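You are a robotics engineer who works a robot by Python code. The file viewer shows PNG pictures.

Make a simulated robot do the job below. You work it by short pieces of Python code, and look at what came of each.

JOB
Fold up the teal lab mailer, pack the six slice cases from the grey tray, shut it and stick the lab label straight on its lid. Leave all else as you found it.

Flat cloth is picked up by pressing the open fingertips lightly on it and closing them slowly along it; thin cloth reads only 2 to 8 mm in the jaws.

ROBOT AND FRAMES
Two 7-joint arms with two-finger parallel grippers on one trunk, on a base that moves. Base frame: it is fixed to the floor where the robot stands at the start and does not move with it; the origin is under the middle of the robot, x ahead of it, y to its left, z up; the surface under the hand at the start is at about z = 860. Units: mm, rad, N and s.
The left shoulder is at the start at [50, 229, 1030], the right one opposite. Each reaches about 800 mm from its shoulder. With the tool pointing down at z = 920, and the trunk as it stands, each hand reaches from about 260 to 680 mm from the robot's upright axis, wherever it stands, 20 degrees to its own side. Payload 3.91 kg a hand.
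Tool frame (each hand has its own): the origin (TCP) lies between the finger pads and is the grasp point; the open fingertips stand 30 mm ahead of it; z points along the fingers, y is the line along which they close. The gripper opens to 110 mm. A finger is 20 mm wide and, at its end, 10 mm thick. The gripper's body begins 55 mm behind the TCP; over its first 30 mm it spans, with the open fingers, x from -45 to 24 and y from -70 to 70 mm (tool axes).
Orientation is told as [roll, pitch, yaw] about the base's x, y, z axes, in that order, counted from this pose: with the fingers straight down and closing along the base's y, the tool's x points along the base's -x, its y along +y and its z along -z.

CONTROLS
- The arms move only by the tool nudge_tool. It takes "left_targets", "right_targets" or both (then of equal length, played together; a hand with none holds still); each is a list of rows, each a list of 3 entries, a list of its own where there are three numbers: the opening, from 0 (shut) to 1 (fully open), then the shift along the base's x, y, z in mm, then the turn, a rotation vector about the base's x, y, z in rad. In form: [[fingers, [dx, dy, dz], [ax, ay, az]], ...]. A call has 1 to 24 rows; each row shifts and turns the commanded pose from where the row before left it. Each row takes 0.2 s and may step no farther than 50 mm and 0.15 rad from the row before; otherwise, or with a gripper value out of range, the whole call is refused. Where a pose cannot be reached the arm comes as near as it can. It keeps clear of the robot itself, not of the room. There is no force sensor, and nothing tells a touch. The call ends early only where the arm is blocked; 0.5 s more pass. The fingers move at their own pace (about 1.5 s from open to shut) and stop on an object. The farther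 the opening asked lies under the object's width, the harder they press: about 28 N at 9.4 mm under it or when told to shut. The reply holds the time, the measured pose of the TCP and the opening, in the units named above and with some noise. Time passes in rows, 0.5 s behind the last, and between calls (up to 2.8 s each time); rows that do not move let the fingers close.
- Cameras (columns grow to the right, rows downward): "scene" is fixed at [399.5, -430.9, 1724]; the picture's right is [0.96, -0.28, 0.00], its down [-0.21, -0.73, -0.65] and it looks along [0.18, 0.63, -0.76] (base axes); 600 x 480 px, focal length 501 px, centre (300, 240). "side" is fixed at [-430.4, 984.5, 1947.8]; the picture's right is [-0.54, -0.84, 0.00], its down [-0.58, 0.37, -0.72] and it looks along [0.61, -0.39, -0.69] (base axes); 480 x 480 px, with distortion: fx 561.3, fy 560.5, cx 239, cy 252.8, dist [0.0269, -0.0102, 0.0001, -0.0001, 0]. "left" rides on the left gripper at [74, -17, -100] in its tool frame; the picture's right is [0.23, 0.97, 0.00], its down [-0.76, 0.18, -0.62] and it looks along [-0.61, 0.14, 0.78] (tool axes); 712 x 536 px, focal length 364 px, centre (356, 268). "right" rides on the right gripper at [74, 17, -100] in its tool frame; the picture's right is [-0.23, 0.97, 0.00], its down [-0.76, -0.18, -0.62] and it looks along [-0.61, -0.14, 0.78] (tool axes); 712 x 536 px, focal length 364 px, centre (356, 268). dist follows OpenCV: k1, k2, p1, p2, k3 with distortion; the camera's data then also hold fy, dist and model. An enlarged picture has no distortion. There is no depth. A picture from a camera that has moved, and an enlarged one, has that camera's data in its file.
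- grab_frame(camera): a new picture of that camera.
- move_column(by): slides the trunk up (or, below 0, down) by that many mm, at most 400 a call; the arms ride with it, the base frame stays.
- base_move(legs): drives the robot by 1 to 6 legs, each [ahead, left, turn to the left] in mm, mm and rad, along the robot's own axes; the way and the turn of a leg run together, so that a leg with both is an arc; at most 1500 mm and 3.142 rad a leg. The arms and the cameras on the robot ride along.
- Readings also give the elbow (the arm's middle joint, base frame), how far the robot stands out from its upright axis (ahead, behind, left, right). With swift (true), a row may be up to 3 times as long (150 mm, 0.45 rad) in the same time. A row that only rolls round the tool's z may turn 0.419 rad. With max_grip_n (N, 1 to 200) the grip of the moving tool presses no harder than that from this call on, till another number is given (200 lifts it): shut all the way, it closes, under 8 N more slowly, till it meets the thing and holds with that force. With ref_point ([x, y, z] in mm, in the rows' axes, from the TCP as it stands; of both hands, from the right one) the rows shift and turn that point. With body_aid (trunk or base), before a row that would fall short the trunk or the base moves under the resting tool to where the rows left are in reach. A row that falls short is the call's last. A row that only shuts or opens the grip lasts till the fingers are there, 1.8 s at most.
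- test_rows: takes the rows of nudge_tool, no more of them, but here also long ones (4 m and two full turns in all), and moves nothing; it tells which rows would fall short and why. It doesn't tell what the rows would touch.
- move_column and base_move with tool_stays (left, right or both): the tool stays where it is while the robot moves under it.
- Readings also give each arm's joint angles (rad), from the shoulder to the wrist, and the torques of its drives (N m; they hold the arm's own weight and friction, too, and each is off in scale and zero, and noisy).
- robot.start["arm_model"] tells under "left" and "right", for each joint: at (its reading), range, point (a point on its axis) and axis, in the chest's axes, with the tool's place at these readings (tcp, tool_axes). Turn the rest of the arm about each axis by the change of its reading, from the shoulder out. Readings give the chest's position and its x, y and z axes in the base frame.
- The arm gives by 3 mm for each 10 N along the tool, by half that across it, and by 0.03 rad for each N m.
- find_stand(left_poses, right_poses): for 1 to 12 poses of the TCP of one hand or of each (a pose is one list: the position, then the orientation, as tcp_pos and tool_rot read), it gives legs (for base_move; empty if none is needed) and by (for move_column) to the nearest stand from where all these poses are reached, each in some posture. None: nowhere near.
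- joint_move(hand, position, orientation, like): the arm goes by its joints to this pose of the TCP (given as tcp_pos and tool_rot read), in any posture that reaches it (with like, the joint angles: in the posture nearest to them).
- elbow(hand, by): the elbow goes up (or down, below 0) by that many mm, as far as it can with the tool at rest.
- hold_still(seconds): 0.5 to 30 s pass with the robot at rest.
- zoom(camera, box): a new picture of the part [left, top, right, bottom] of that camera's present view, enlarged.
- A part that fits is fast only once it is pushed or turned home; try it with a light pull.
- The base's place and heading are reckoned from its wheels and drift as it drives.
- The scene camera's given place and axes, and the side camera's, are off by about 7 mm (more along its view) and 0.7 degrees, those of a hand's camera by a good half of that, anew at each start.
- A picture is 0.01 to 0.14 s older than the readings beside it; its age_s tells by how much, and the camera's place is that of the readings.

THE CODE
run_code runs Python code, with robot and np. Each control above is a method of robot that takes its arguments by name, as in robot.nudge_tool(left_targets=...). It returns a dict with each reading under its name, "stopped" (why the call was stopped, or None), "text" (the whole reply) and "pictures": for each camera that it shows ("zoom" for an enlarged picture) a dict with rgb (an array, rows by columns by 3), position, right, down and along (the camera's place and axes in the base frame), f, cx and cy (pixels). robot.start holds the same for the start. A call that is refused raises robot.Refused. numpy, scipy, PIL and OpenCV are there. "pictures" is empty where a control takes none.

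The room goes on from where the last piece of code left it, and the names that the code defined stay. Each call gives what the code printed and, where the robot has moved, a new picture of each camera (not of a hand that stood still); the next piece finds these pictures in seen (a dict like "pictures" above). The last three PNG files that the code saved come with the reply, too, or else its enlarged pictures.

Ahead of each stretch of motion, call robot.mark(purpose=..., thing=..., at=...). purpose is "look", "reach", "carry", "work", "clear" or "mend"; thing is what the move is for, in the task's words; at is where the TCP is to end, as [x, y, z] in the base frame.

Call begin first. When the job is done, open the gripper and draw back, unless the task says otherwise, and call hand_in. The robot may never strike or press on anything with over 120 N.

Request:
begin()

```text
The code runs in /workdir/runs/start0.
t: 0.0
left_tcp_pos: [262.2, 384.9, 1094.8]
left_tool_rot: [0.001, 0.0, 0.0]
left_opening: 110.1
left_joint angles: [0.422, 2.08, 0.171, 1.99, 2.29, -1.887, 0.471]
left_joint torques: [4.8, 9.66, 2.29, -1.98, 0.02, -0.07, 0.03]
left_elbow: [5.9, 497.0, 1179.9]
right_tcp_pos: [416.5, 14.8, 1132.6]
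right_tool_rot: [0.0, 0.001, -0.002]
right_opening: 110.3
right_joint angles: [2.086, 0.082, -1.314, 1.185, -1.166, 2.011, -1.878]
right_joint torques: [11.73, 1.94, 4.35, -2.39, 0.11, -0.02, 0.03]
right_elbow: [317.0, -234.1, 1186.1]
trunk travel left (down, up): [-250.0, 253.0]
robot x, y, heading: [-1.7, -1.2, 0.003]
stands out: [461.0, 295.0, 571.0, 303.0]
chest position: [0.4, -0.9, 1029.3]
chest axes: [[1.0, 0.0, 0.0], [0.0, 1.0, 0.0], [0.0, 0.0, 1.0]]
at 0 s; pictures: scene, right, left, side
```

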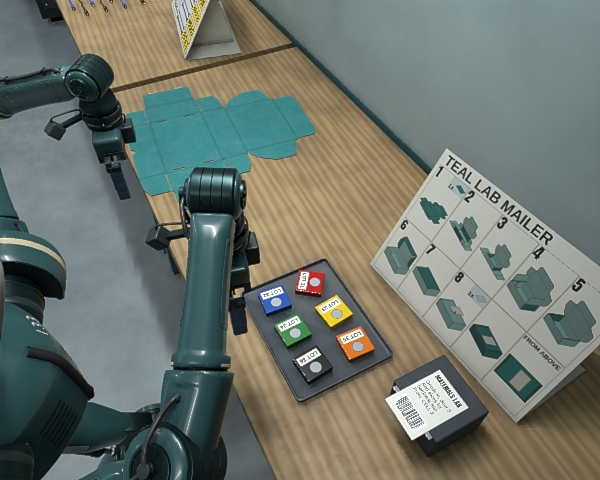

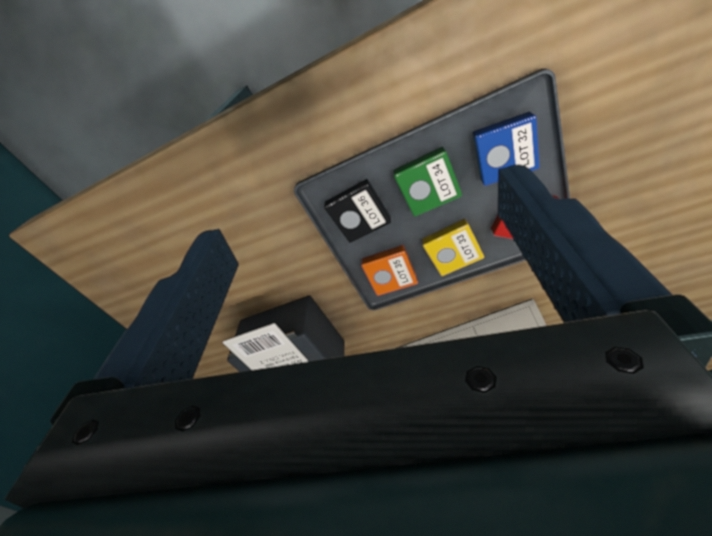

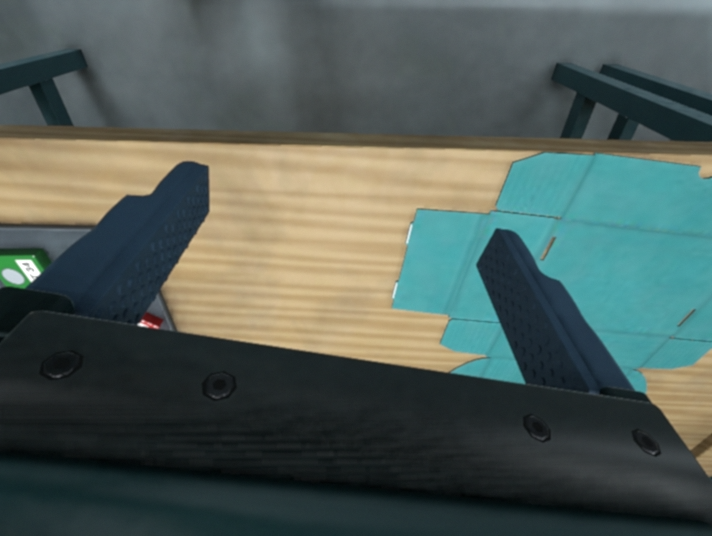

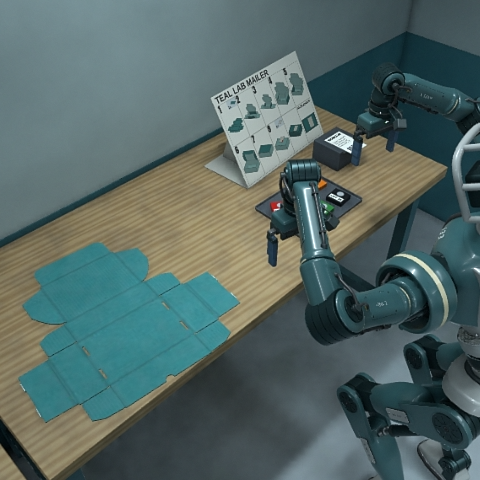

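```python
from PIL import Image
import cv2
def save(p,name):
    Image.fromarray(p['rgb'] if isinstance(p,dict) else p).save(name)
r=robot.zoom(camera='scene',box=[370,140,600,430]); print(r['text']); save(r['pictures']['zoom'],'card.png')
r=robot.zoom(camera='side',box=[0,220,260,440]); save(r['pictures']['zoom'],'blank_side.png'); zs=r['pictures']['zoom']
r=robot.zoom(camera='scene',box=[110,70,330,210]); save(r['pictures']['zoom'],'blank_scene.png'); zc=r['pictures']['zoom']
print({k:(v if k!='rgb' else v.shape) for k,v in zc.items()})
print(robot.start.keys()); print(robot.start['arm_model'])
```

```text
1.66 times; it has an f, cx and cy of its own
{'position': array([ 399.5, -430.9, 1724. ]), 'right': array([ 0.9615, -0.275 ,  0.    ]), 'down': array([-0.2089, -0.7305, -0.6502]), 'along': array([ 0.1788,  0.6251, -0.7598]), 'f': 1365.1, 'cx': 518.2, 'cy': 512.7, 'age_s': 0.026, 'rgb': (480, 600, 3)}
dict_keys(['stopped', 'text', 't', 'left_tcp_pos', 'left_tool_rot', 'left_opening', 'left_joint angles', 'left_joint torques', 'left_elbow', 'right_tcp_pos', 'right_tool_rot', 'right_opening', 'right_joint angles', 'right_joint torques', 'right_elbow', 'trunk travel left (down, up)', 'robot x, y, heading', 'stands out', 'chest position', 'chest axes', 'pictures', 'arm_model'])
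{'left': {'at': [0.42307, 2.08061, 0.17034, 1.99055, 2.29022, -1.8874, 0.47106], 'range': [[-1.15192, 2.96706], [-0.40143, 2.56563], [-2.56563, 2.56563], [0.03491, 2.51327], [-2.86234, 2.86234], [-2.00713, 2.00713], [-3.00197, 3.00197]], 'point': [[50.0, 164.6, 0.0], [50.0, 229.0, 0.0], [31.4, 310.2, 41.4], [4.7, 497.9, 148.7], [89.1, 471.8, 191.1], [261.9, 383.8, 254.7], [261.9, 383.8, 199.7]], 'axis': [[0.0, -1.0, 0.0], [0.9118, 0.0, 0.4106], [0.2003, -0.8729, -0.4449], [0.5078, 0.4809, -0.7148], [-0.8468, 0.4312, -0.3114], [-0.4538, -0.8911, 0.0], [0.0, 0.0, 1.0]], 'slides': [False, False, False, False, False, False, False], 'tcp': [261.9, 383.8, 64.7], 'tool_axes': [[-1.0, -0.0001, 0.0], [-0.0001, 1.0, 0.0], [0.0, 0.0, -1.0]]}, 'right': {'at': [2.08567, 0.08133, -1.31371, 1.18595, -1.16518, 2.00992, -1.8771], 'range': [[-1.15192, 2.96706], [-0.40143, 2.56563], [-2.56563, 2.56563], [0.03491, 2.51327], [-2.86234, 2.86234], [-2.00713, 2.00713], [-3.00197, 3.00197]], 'point': [[50.0, -164.6, 0.0], [50.0, -229.0, 0.0], [130.7, -236.6, 45.6], [317.8, -234.9, 157.3], [360.5, -160.8, 205.3], [416.2, 15.2, 292.0], [416.2, 15.2, 237.0]], 'axis': [[0.0, -1.0, 0.0], [0.4924, 0.0, -0.8704], [0.8675, -0.0813, 0.4907], [-0.4942, -0.2534, 0.8316], [0.2731, 0.8629, 0.4252], [-0.9534, 0.3017, -0.0001], [0.0001, 0.0, -1.0]], 'slides': [False, False, False, False, False, False, False], 'tcp': [416.2, 15.2, 102.0], 'tool_axes': [[-1.0, 0.0001, -0.0001], [0.0001, 1.0, 0.0], [0.0001, 0.0, -1.0]]}}
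at 0 s; pictures: card.png, blank_side.png, blank_scene.png
```

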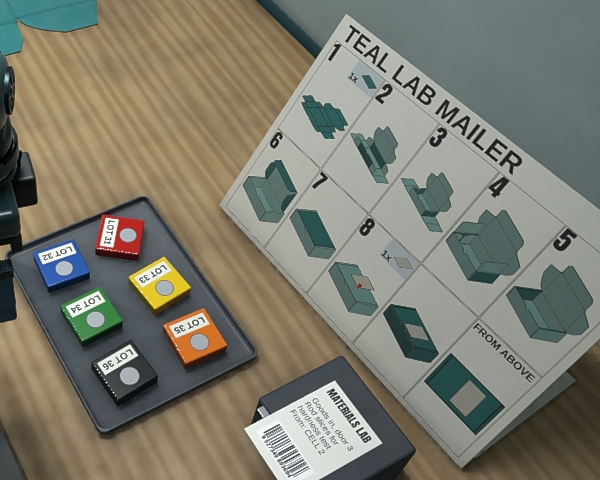

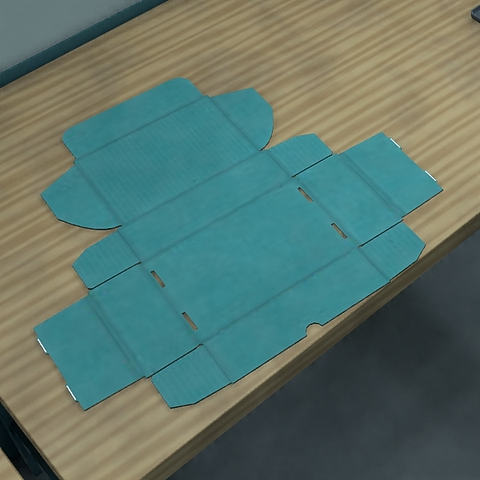

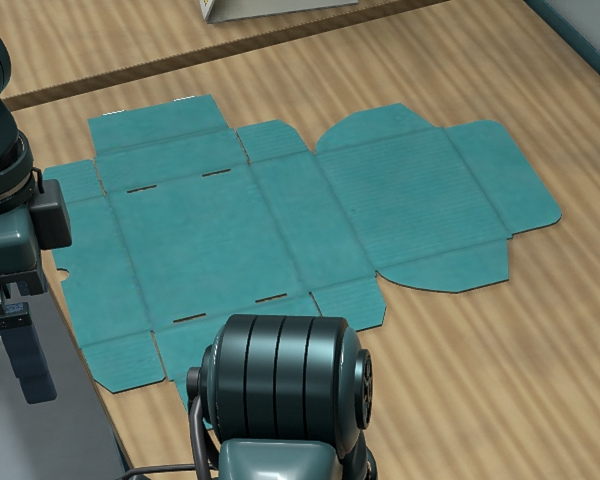

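```python
def z(cam,box,name):
    r=robot.zoom(camera=cam,box=box); p=r['pictures']['zoom']; save(p,name); return p
z('scene',[405,160,505,260],'c1.png')
z('scene',[470,210,600,360],'c2.png')
z('scene',[370,215,530,400],'c3.png')
```

```text
at 0 s; pictures: c1.png, c2.png, c3.png
```

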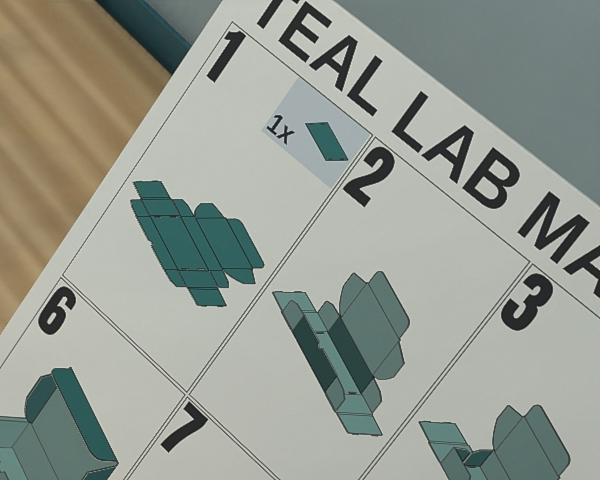

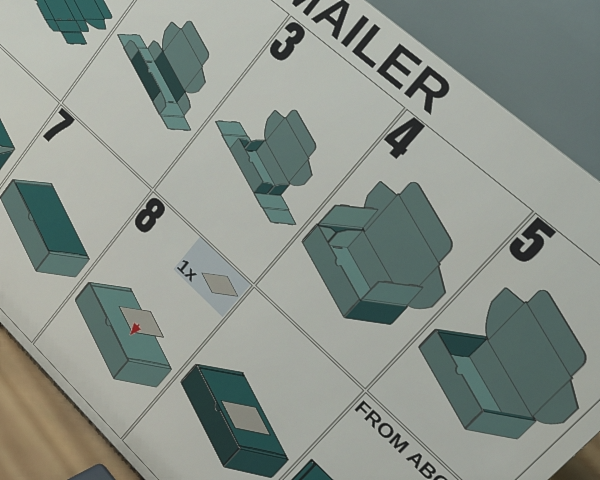

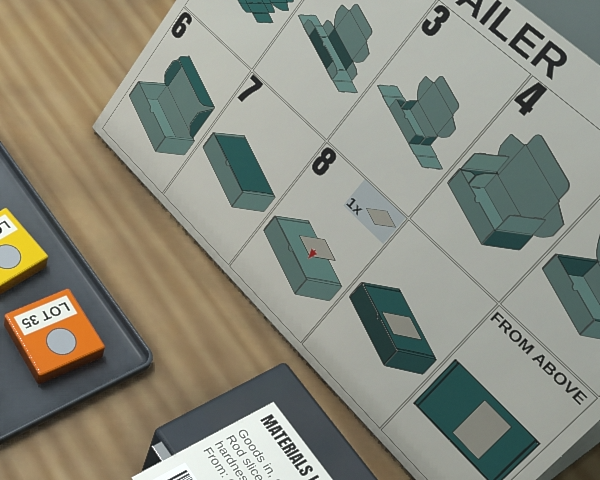

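```python
def camK(p): return np.array([[p['f'],0,p['cx']],[0,p.get('fy',p['f']),p['cy']],[0,0,1.]])
def camR(p): return np.array([p['right'],p['down'],p['along']],float)
def proj(p,P):
    P=np.atleast_2d(np.array(P,float)); q=(P-np.array(p['position']))@camR(p).T
    x=q[:,0]/q[:,2]; y=q[:,1]/q[:,2]
    d=p.get('dist')
    if d is not None:
        k1,k2,p1,p2,k3=d; r2=x*x+y*y; f=1+k1*r2+k2*r2**2+k3*r2**3
        x,y=x*f+2*p1*x*y+p2*(r2+2*x*x), y*f+p1*(r2+2*y*y)+2*p2*x*y
    return np.c_[p['f']*x+p['cx'], p.get('fy',p['f'])*y+p['cy']]
def ray(p,uv):
    d=p.get('dist')
    if d is not None:
        x,y=cv2.undistortPoints(np.array([[uv]],float),camK(p),np.array(d,float))[0,0]
    else: x=(uv[0]-p['cx'])/p['f']; y=(uv[1]-p['cy'])/p.get('fy',p['f'])
    v=np.array([x,y,1.])@camR(p); return v/np.linalg.norm(v)
def onz(p,uv,zz):
    v=ray(p,uv); o=np.array(p['position'],float); return o+v*(zz-o[2])/v[2]
def tri(obs):
    A=np.zeros((3,3)); b=np.zeros(3)
    for p,uv in obs:
        v=ray(p,uv); M=np.eye(3)-np.outer(v,v); A+=M; b+=M@np.array(p['position'],float)
    X=np.linalg.solve(A,b)
    err=[np.linalg.norm(np.cross(X-np.array(p['position']),ray(p,uv))) for p,uv in obs]
    return X,err
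def tiles(cam,box,step=(100,80)):
    out=[]
    for y in range(box[1],box[3],step[1]-8):
        for x in range(box[0],box[2],step[0]-8):
            W,H={'scene':(600,480),'side':(480,480)}.get(cam,(712,536))
            x0=min(x,W-step[0]); y0=min(y,H-step[1])
            out.append(robot.zoom(camera=cam,box=[x0,y0,x0+step[0],y0+step[1]])['pictures']['zoom'])
    return out
def render(ps,P):
    H,W=P.shape[:2]; out=np.zeros((H,W,3),np.float32); wt=np.zeros((H,W),np.float32)
    for p in ps:
        uv=proj(p,P.reshape(-1,3)).reshape(H,W,2).astype(np.float32); h,w=p['rgb'].shape[:2]
        m=np.minimum(np.minimum(uv[...,0],w-1-uv[...,0]),np.minimum(uv[...,1],h-1-uv[...,1])).clip(0,30)
        im=cv2.remap(p['rgb'],uv[...,0],uv[...,1],cv2.INTER_LINEAR)
        out+=im*m[...,None]; wt+=m
    return (out/np.maximum(wt,1e-6)[...,None]).astype(np.uint8)
S0=robot.start['pictures']
ct=tiles('scene',[365,145,600,425])
sc=S0['scene']
BL=onz(sc,(371,263),862); BR=onz(sc,(516,423),862); print(BL,BR)
print(tri([(sc,(371,263)),(S0['side'],(247,187))]), tri([(sc,(447,149)),(S0['side'],(210,95))]))
TL=tri([(sc,(447,149)),(S0['side'],(210,95))])[0]
u=BR-BL; v=TL-BL
W,H=1600,1000
a,b=np.meshgrid(np.linspace(-.02,1.02,W),np.linspace(1.02,-.02,H))
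im=render(ct,BL+a[...,None]*u+b[...,None]*v); save(im,'cardflat.png')
print(np.linalg.norm(u),np.linalg.norm(v))
```

```text
[733.05894577 172.24100127 862.        ] [ 846.53936256 -224.01764399  862.        ]
(array([749.06397268, 185.91017175, 859.38573101]), [np.float64(15.61881339321588), np.float64(15.618813393216005)]) (array([ 892.44848341,  227.37415826, 1119.03068202]), [np.float64(18.765331683378584), np.float64(18.76533168337831)])
412.1877229334494 307.4239112560192
at 0 s; pictures: cardflat.png
```

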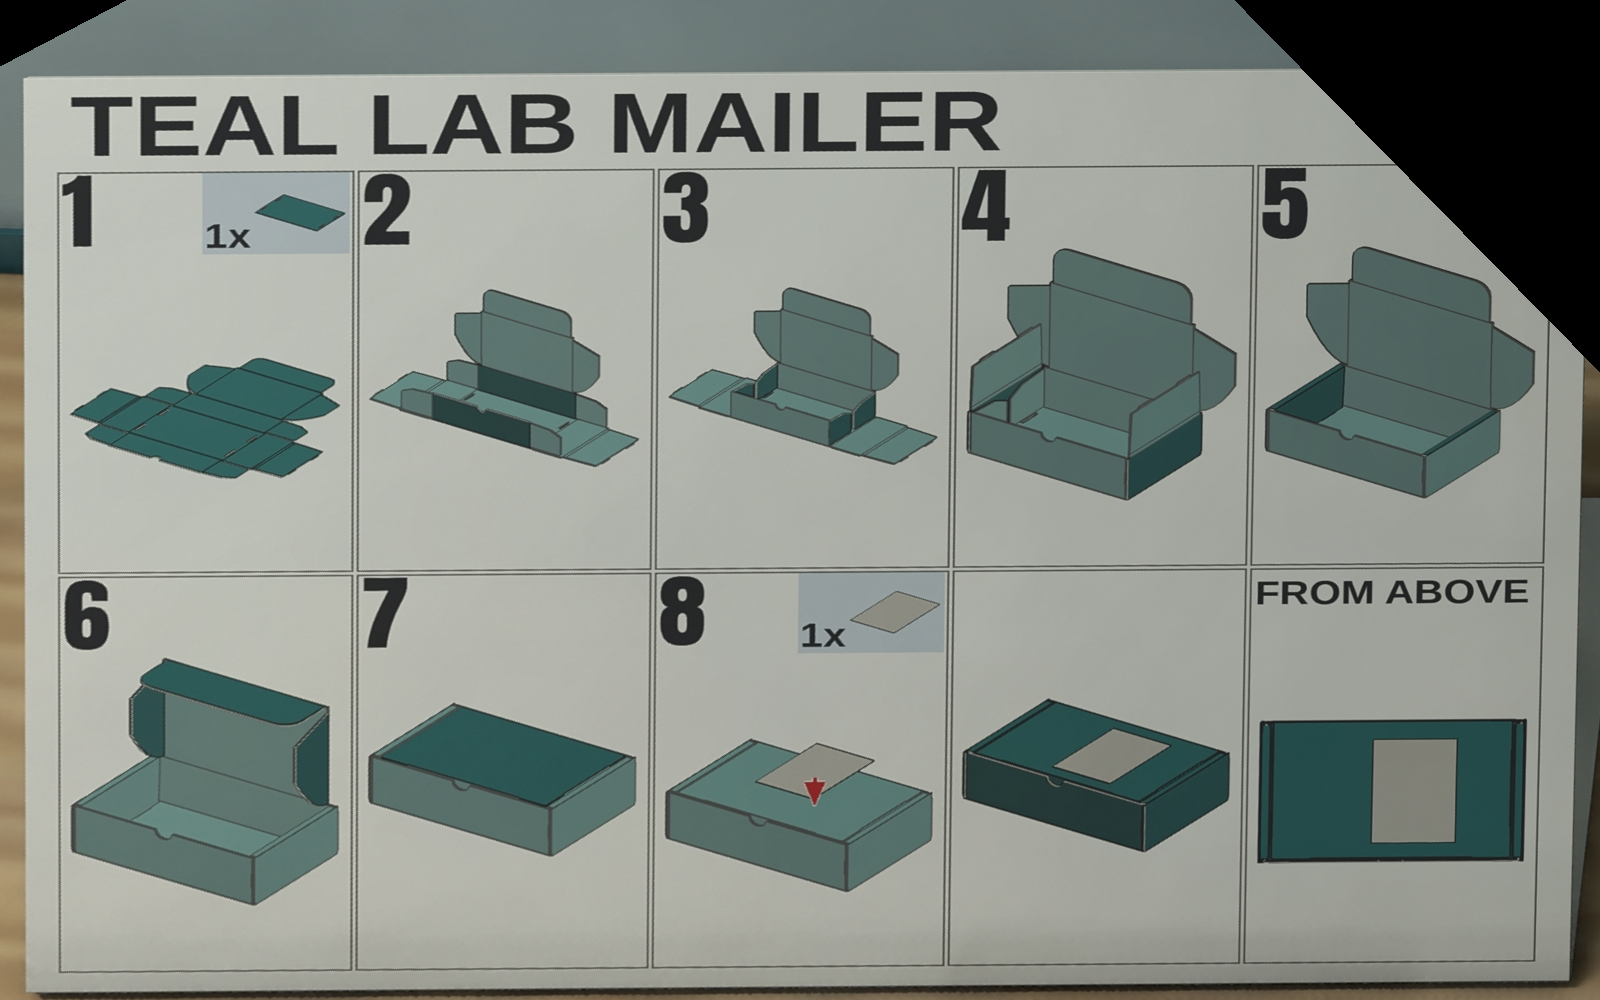

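```python
def ortho(ps,x0,x1,y0,y1,zz,s=2.0,grid=50):
    # picture: up = +x, left = +y
    W=int((y1-y0)*s); H=int((x1-x0)*s)
    yy,xx=np.meshgrid(y1-np.arange(W)/s,x1-np.arange(H)/s)
    im=render(ps,np.dstack([xx,yy,np.full_like(xx,zz)])).copy()
    if grid:
        for x in range(int(np.ceil(x0/grid)*grid),int(x1),grid):
            r=int((x1-x)*s); cv2.line(im,(0,r),(12,r),(255,0,0),1); cv2.putText(im,str(x),(14,r+4),0,.4,(255,255,0),1)
            for y in range(int(np.ceil(y0/grid)*grid),int(y1),grid):
                cv2.circle(im,(int((y1-y)*s),r),1,(255,0,0),-1)
        for y in range(int(np.ceil(y0/grid)*grid),int(y1),grid):
            c=int((y1-y)*s); cv2.line(im,(c,0),(c,12),(255,0,0),1); cv2.putText(im,str(y),(c-12,24),0,.4,(255,255,0),1)
    return im
st=tiles('side',[0,225,260,440],step=(80,80))
sct=tiles('scene',[110,70,330,215])
save(ortho(st,280,830,430,1050,862),'o_side.png')
save(ortho(sct,280,830,430,1050,862),'o_scene.png')
save(ortho([S0['left']],280,830,430,1050,862),'o_left.png')
```

```text
at 0 s; pictures: o_side.png, o_scene.png, o_left.png
```

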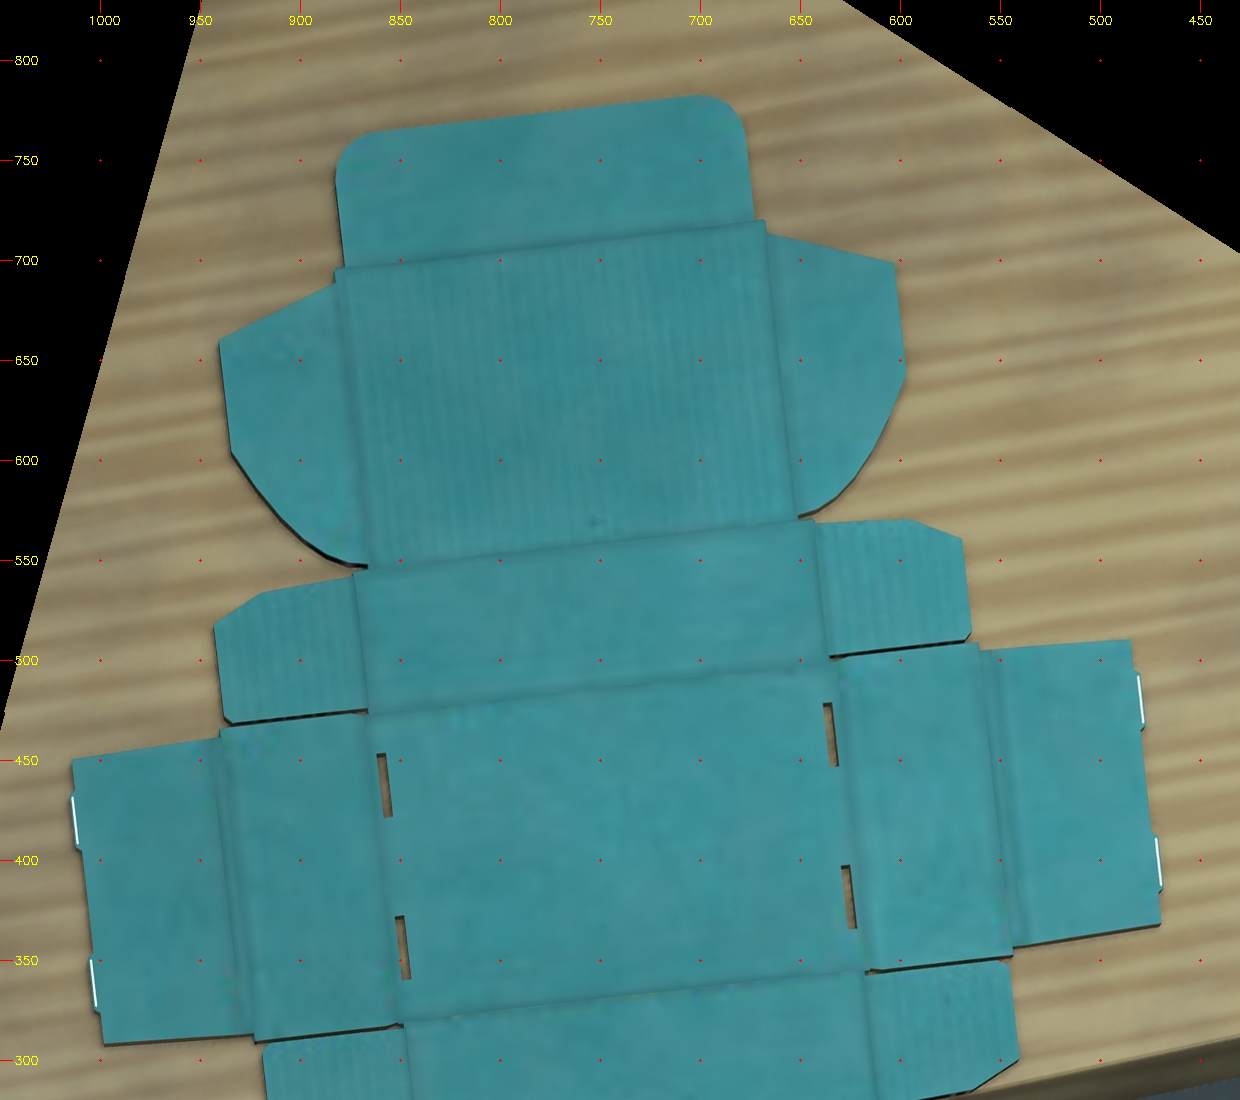

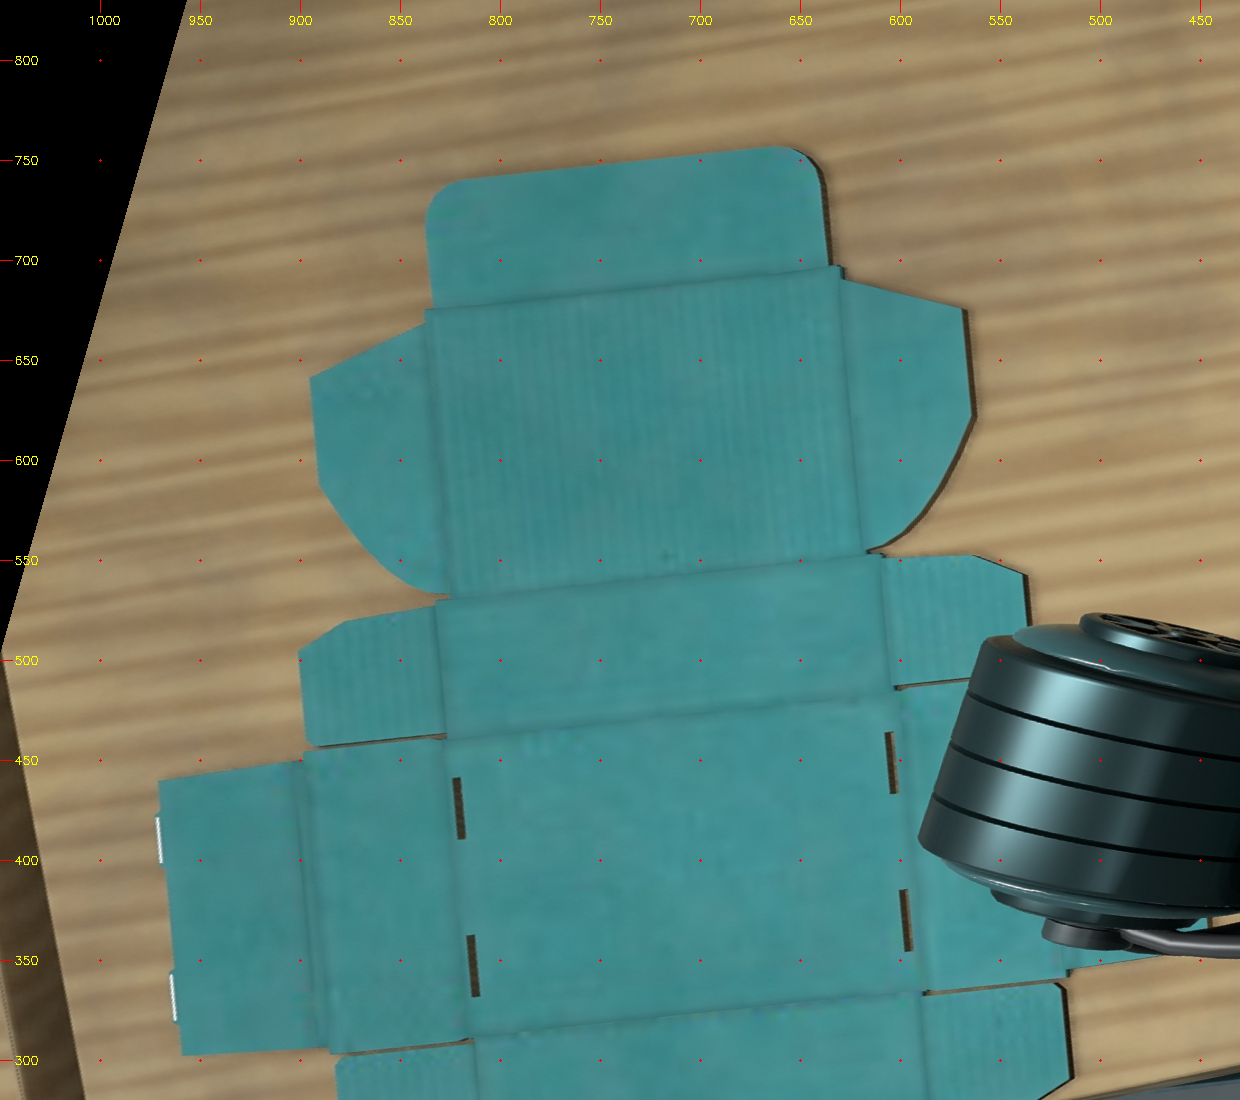

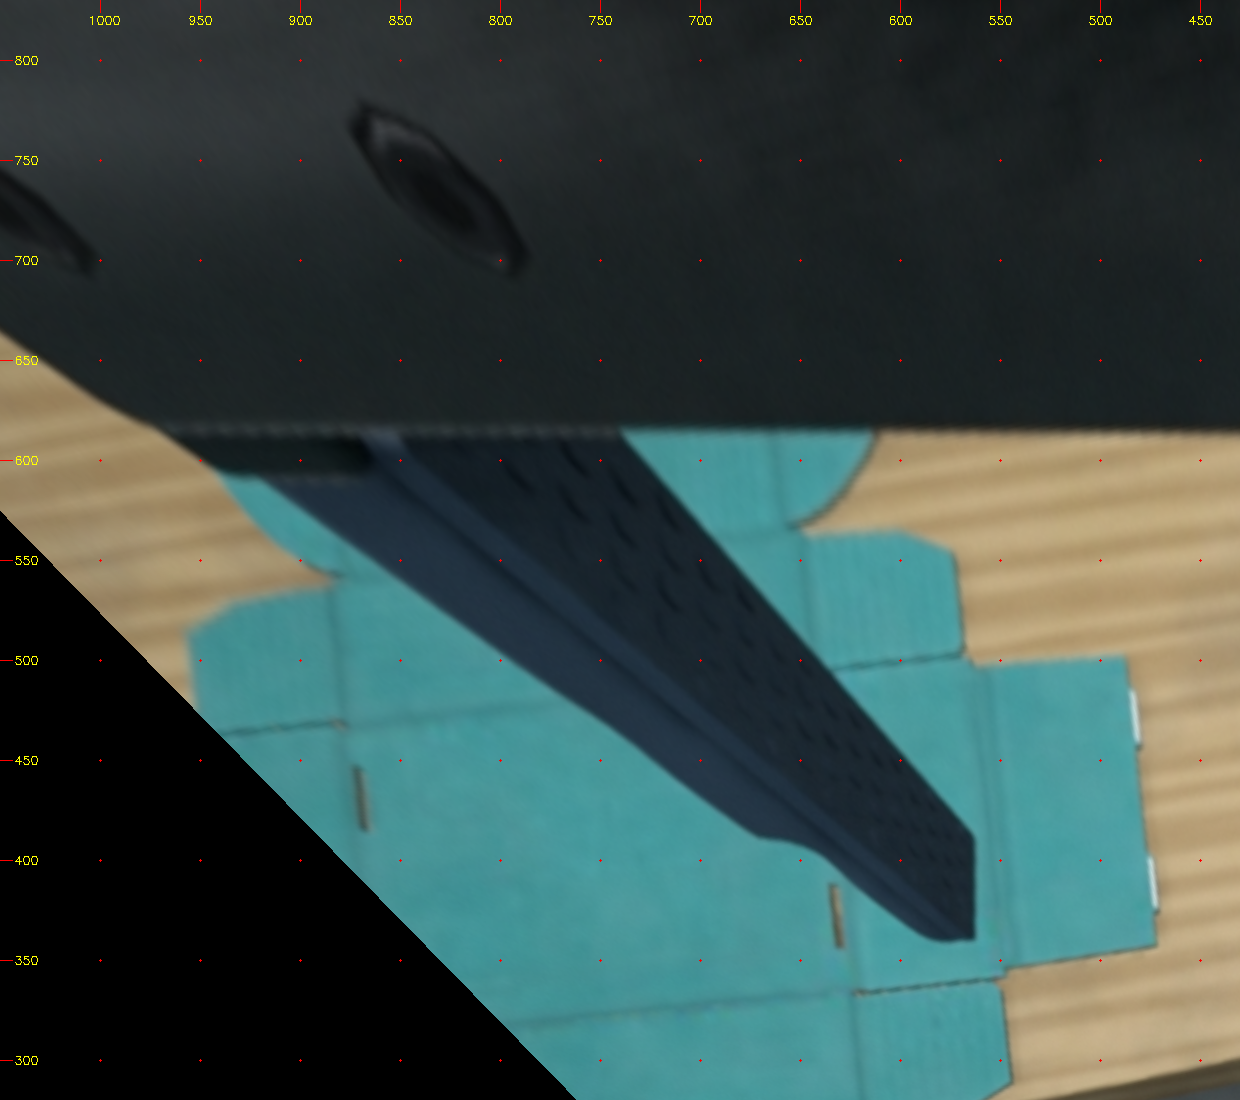

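```python
save(ortho(st,200,830,430,1100,862),'o_side.png')
save(ortho([S0['side']],100,1000,-600,1300,860,s=0.9,grid=100),'o_side_all.png')
save(ortho([S0['scene']],100,1000,-600,1300,860,s=0.9,grid=100),'o_scene_all.png')
```

```text
at 0 s; pictures: o_side.png, o_side_all.png, o_scene_all.png
```

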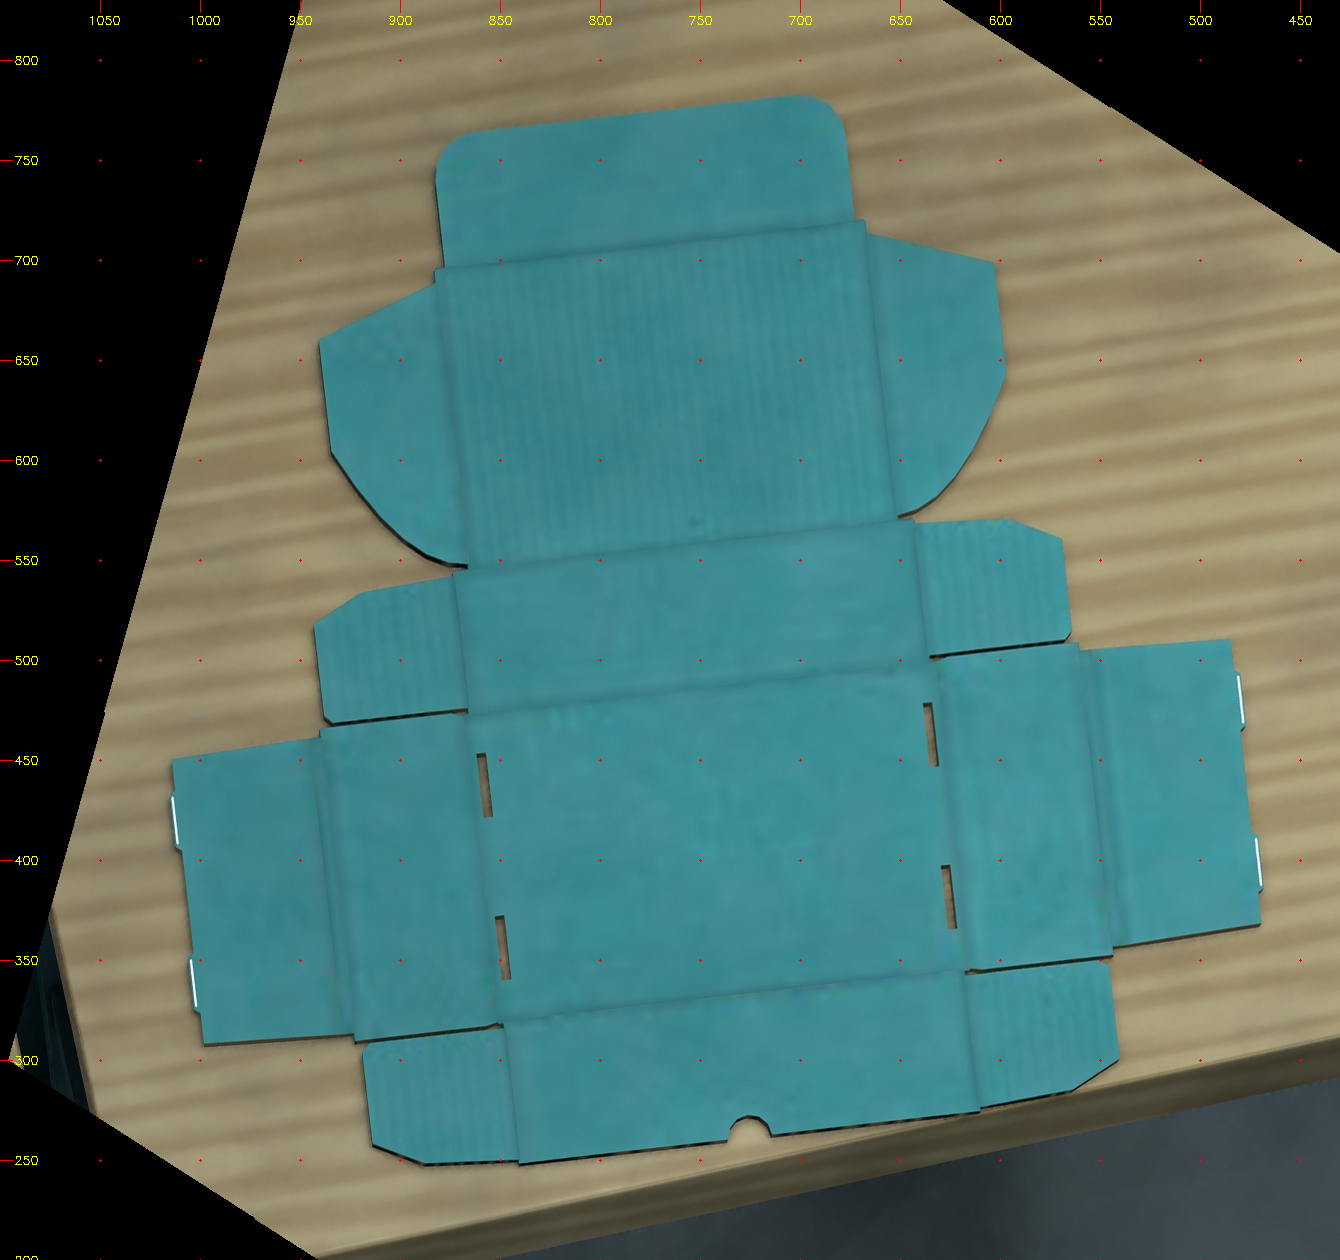

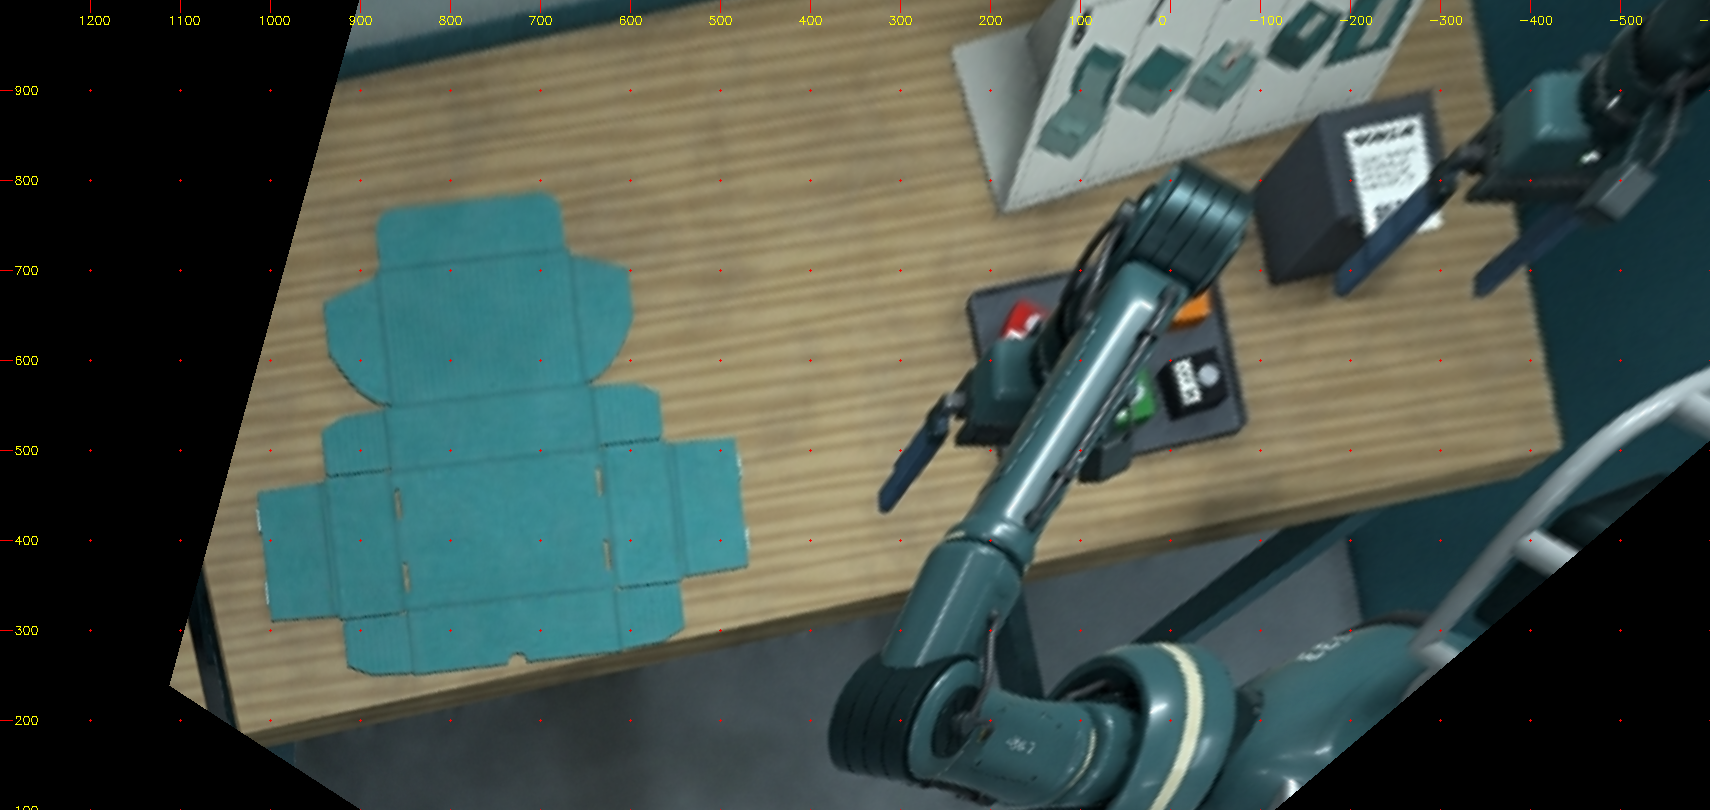

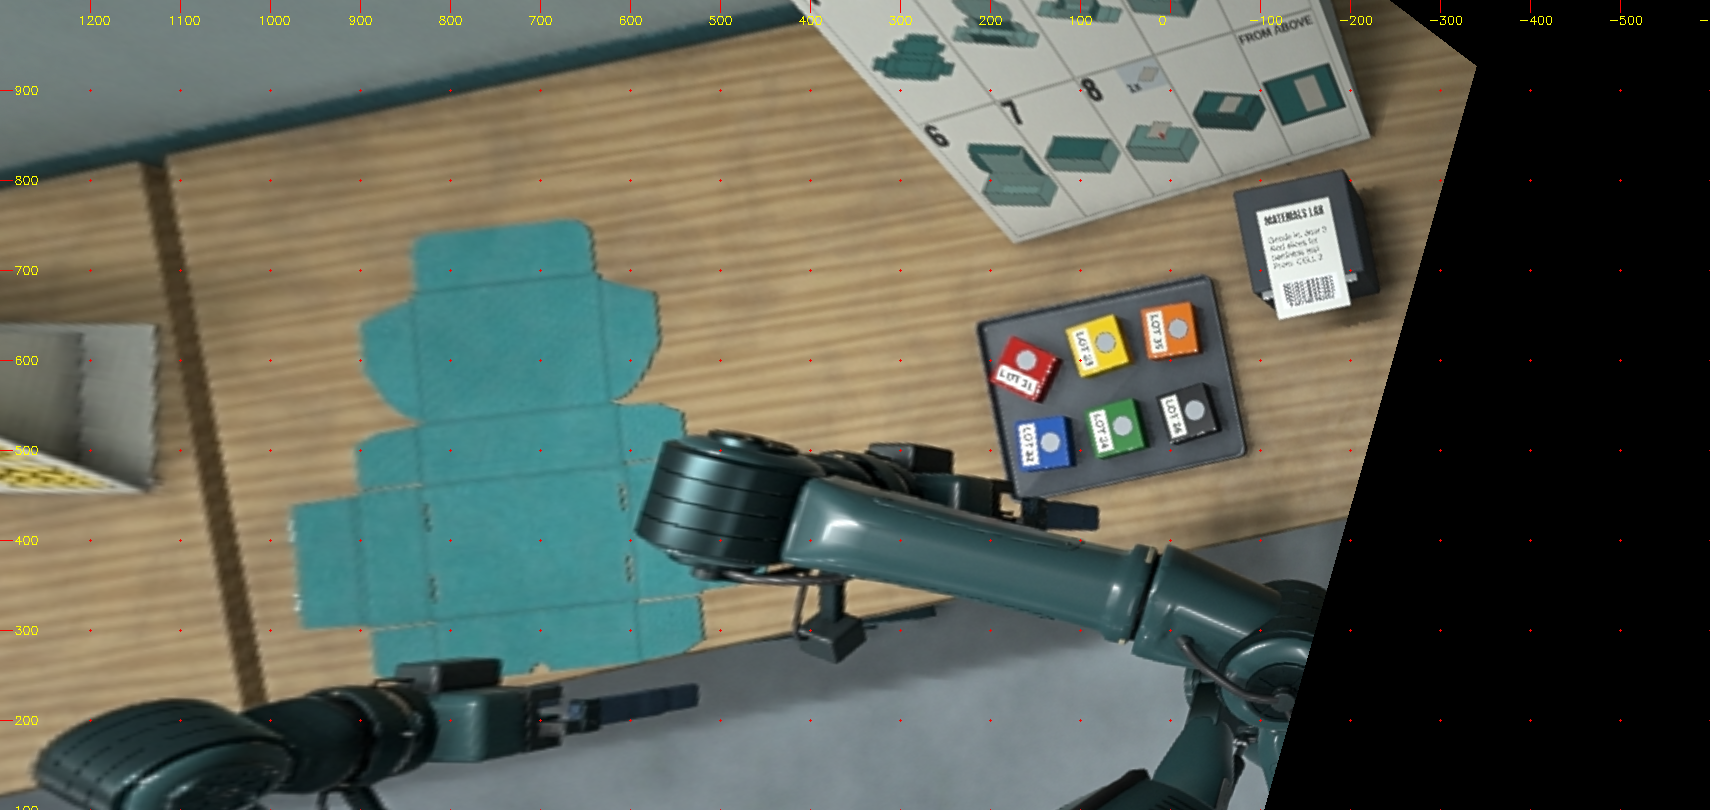

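```python
zl1=z('left',[380,140,712,390],'a1.png')
zl2=z('left',[380,195,500,325],'a2.png')
zl3=z('left',[130,145,250,235],'a3.png')
```

```text
at 0 s; pictures: a1.png, a2.png, a3.png
```

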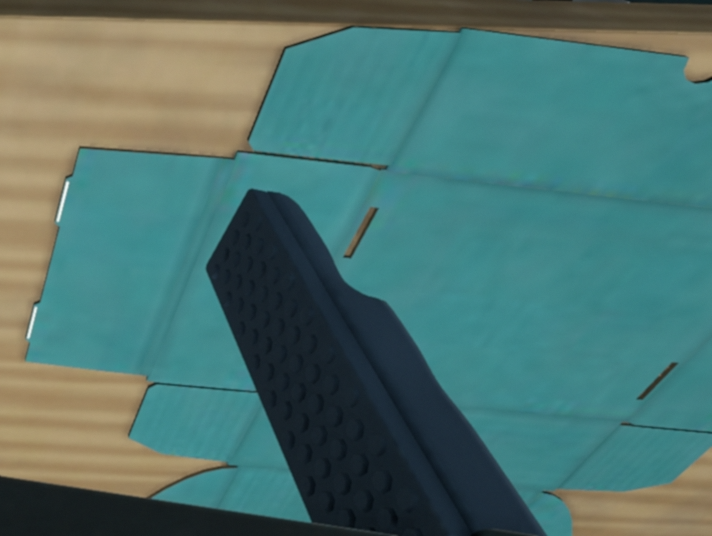

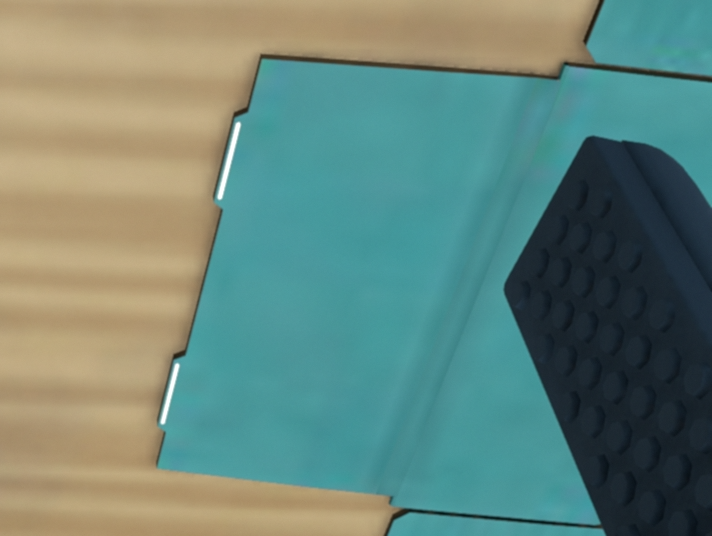

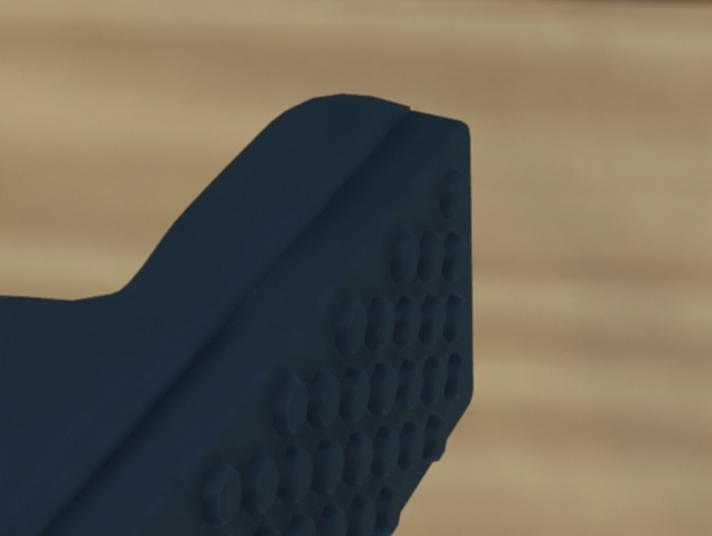

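```python
from scipy.spatial.transform import Rotation as Rot
R0=np.diag([-1.,1,-1])
def toolR(rpy): return Rot.from_euler('xyz',rpy).as_matrix()@R0
def tipcorners(rd,h):
    R=toolR(rd[h+'_tool_rot']); p=np.array(rd[h+'_tcp_pos']); o=rd[h+'_opening']/2
    return np.array([p+R@np.array([x,s*(o+t),30]) for s in(-1,1) for x,t in((-10,0),(10,0),(10,10),(-10,10))])
def drawtips(p,rd,hands=('left','right')):
    im=p['rgb'].copy()
    for h in hands:
        uv=proj(p,tipcorners(rd,h))
        for k in(0,4): cv2.polylines(im,[np.round(uv[k:k+4]).astype(np.int32)],True,(255,0,0),1)
    return im
zA=robot.zoom(camera='scene',box=[75,140,175,220])['pictures']['zoom']
zB=robot.zoom(camera='scene',box=[190,265,290,345])['pictures']['zoom']
zC=robot.zoom(camera='side',box=[245,200,325,280])['pictures']['zoom']
zD=robot.zoom(camera='side',box=[335,100,415,180])['pictures']['zoom']
save(np.hstack([drawtips(p,robot.start) for p in(zA,zB)]),'a1.png')
save(np.hstack([drawtips(p,robot.start) for p in(zC,zD)]),'a2.png')
save(np.hstack([drawtips(S0[h],robot.start,(h,)) for h in('left','right')]),'a3.png')
```

```text
at 0 s; pictures: a1.png, a2.png, a3.png
```

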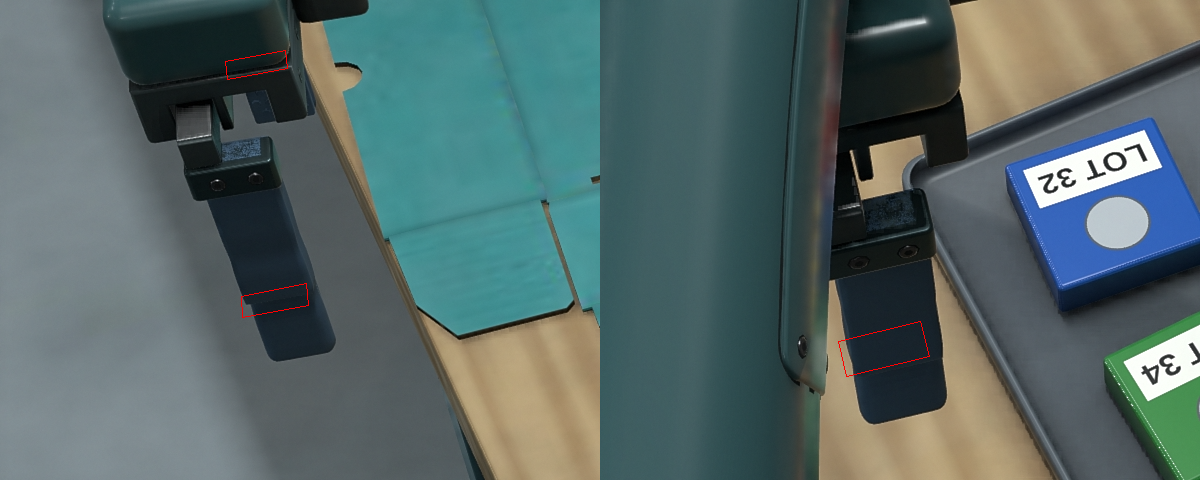

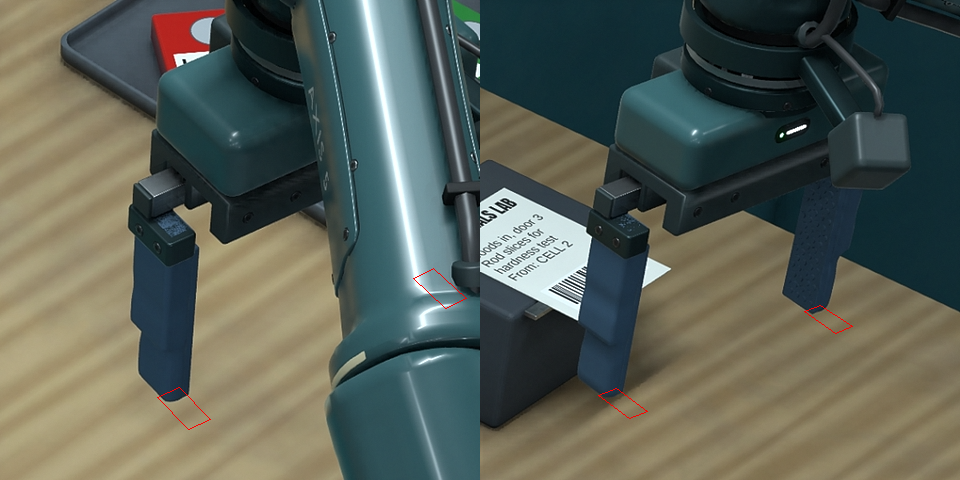

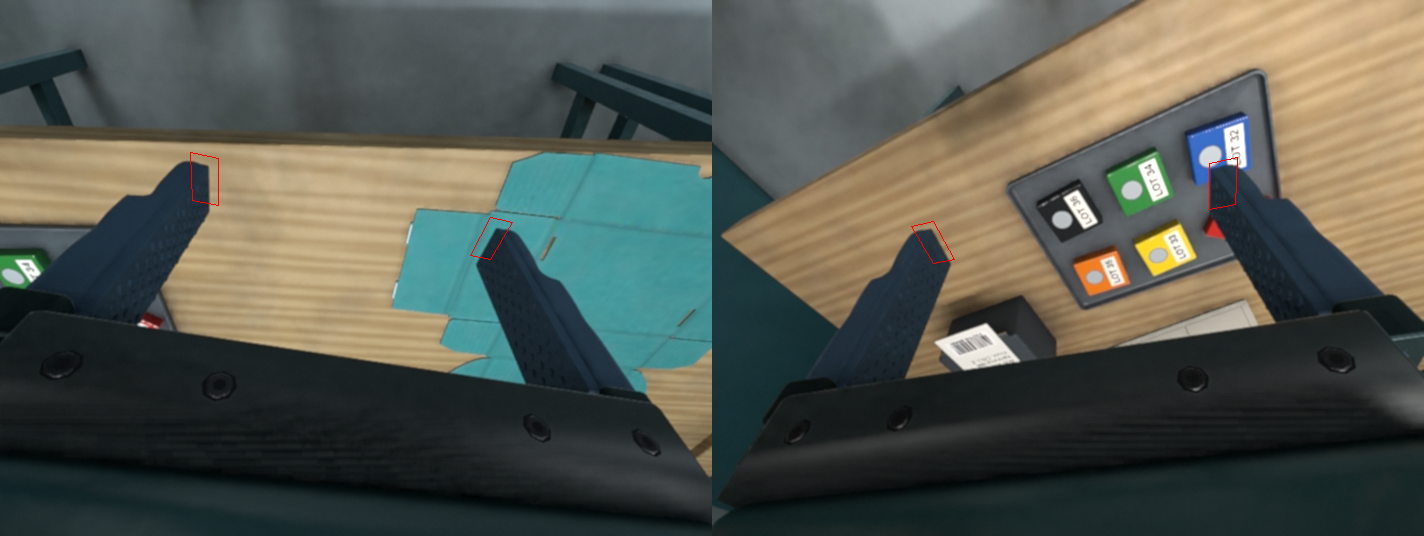

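```python
zr1=z('right',[170,200,290,290],'a1.png')
zr2=z('right',[450,140,570,230],'a2.png')
tt=tiles('scene',[235,250,500,465]); ts=tiles('side',[245,120,380,230],step=(80,80))
tr=tiles('right',[210,60,580,380],step=(178,134))
save(np.hstack([ortho(tt,420,720,-110,250,880,s=1.7),ortho(ts,420,720,-110,250,880,s=1.7),ortho(tr,420,720,-110,250,880,s=1.7)]),'a3.png')
```

```text
at 0 s; pictures: a1.png, a2.png, a3.png
```

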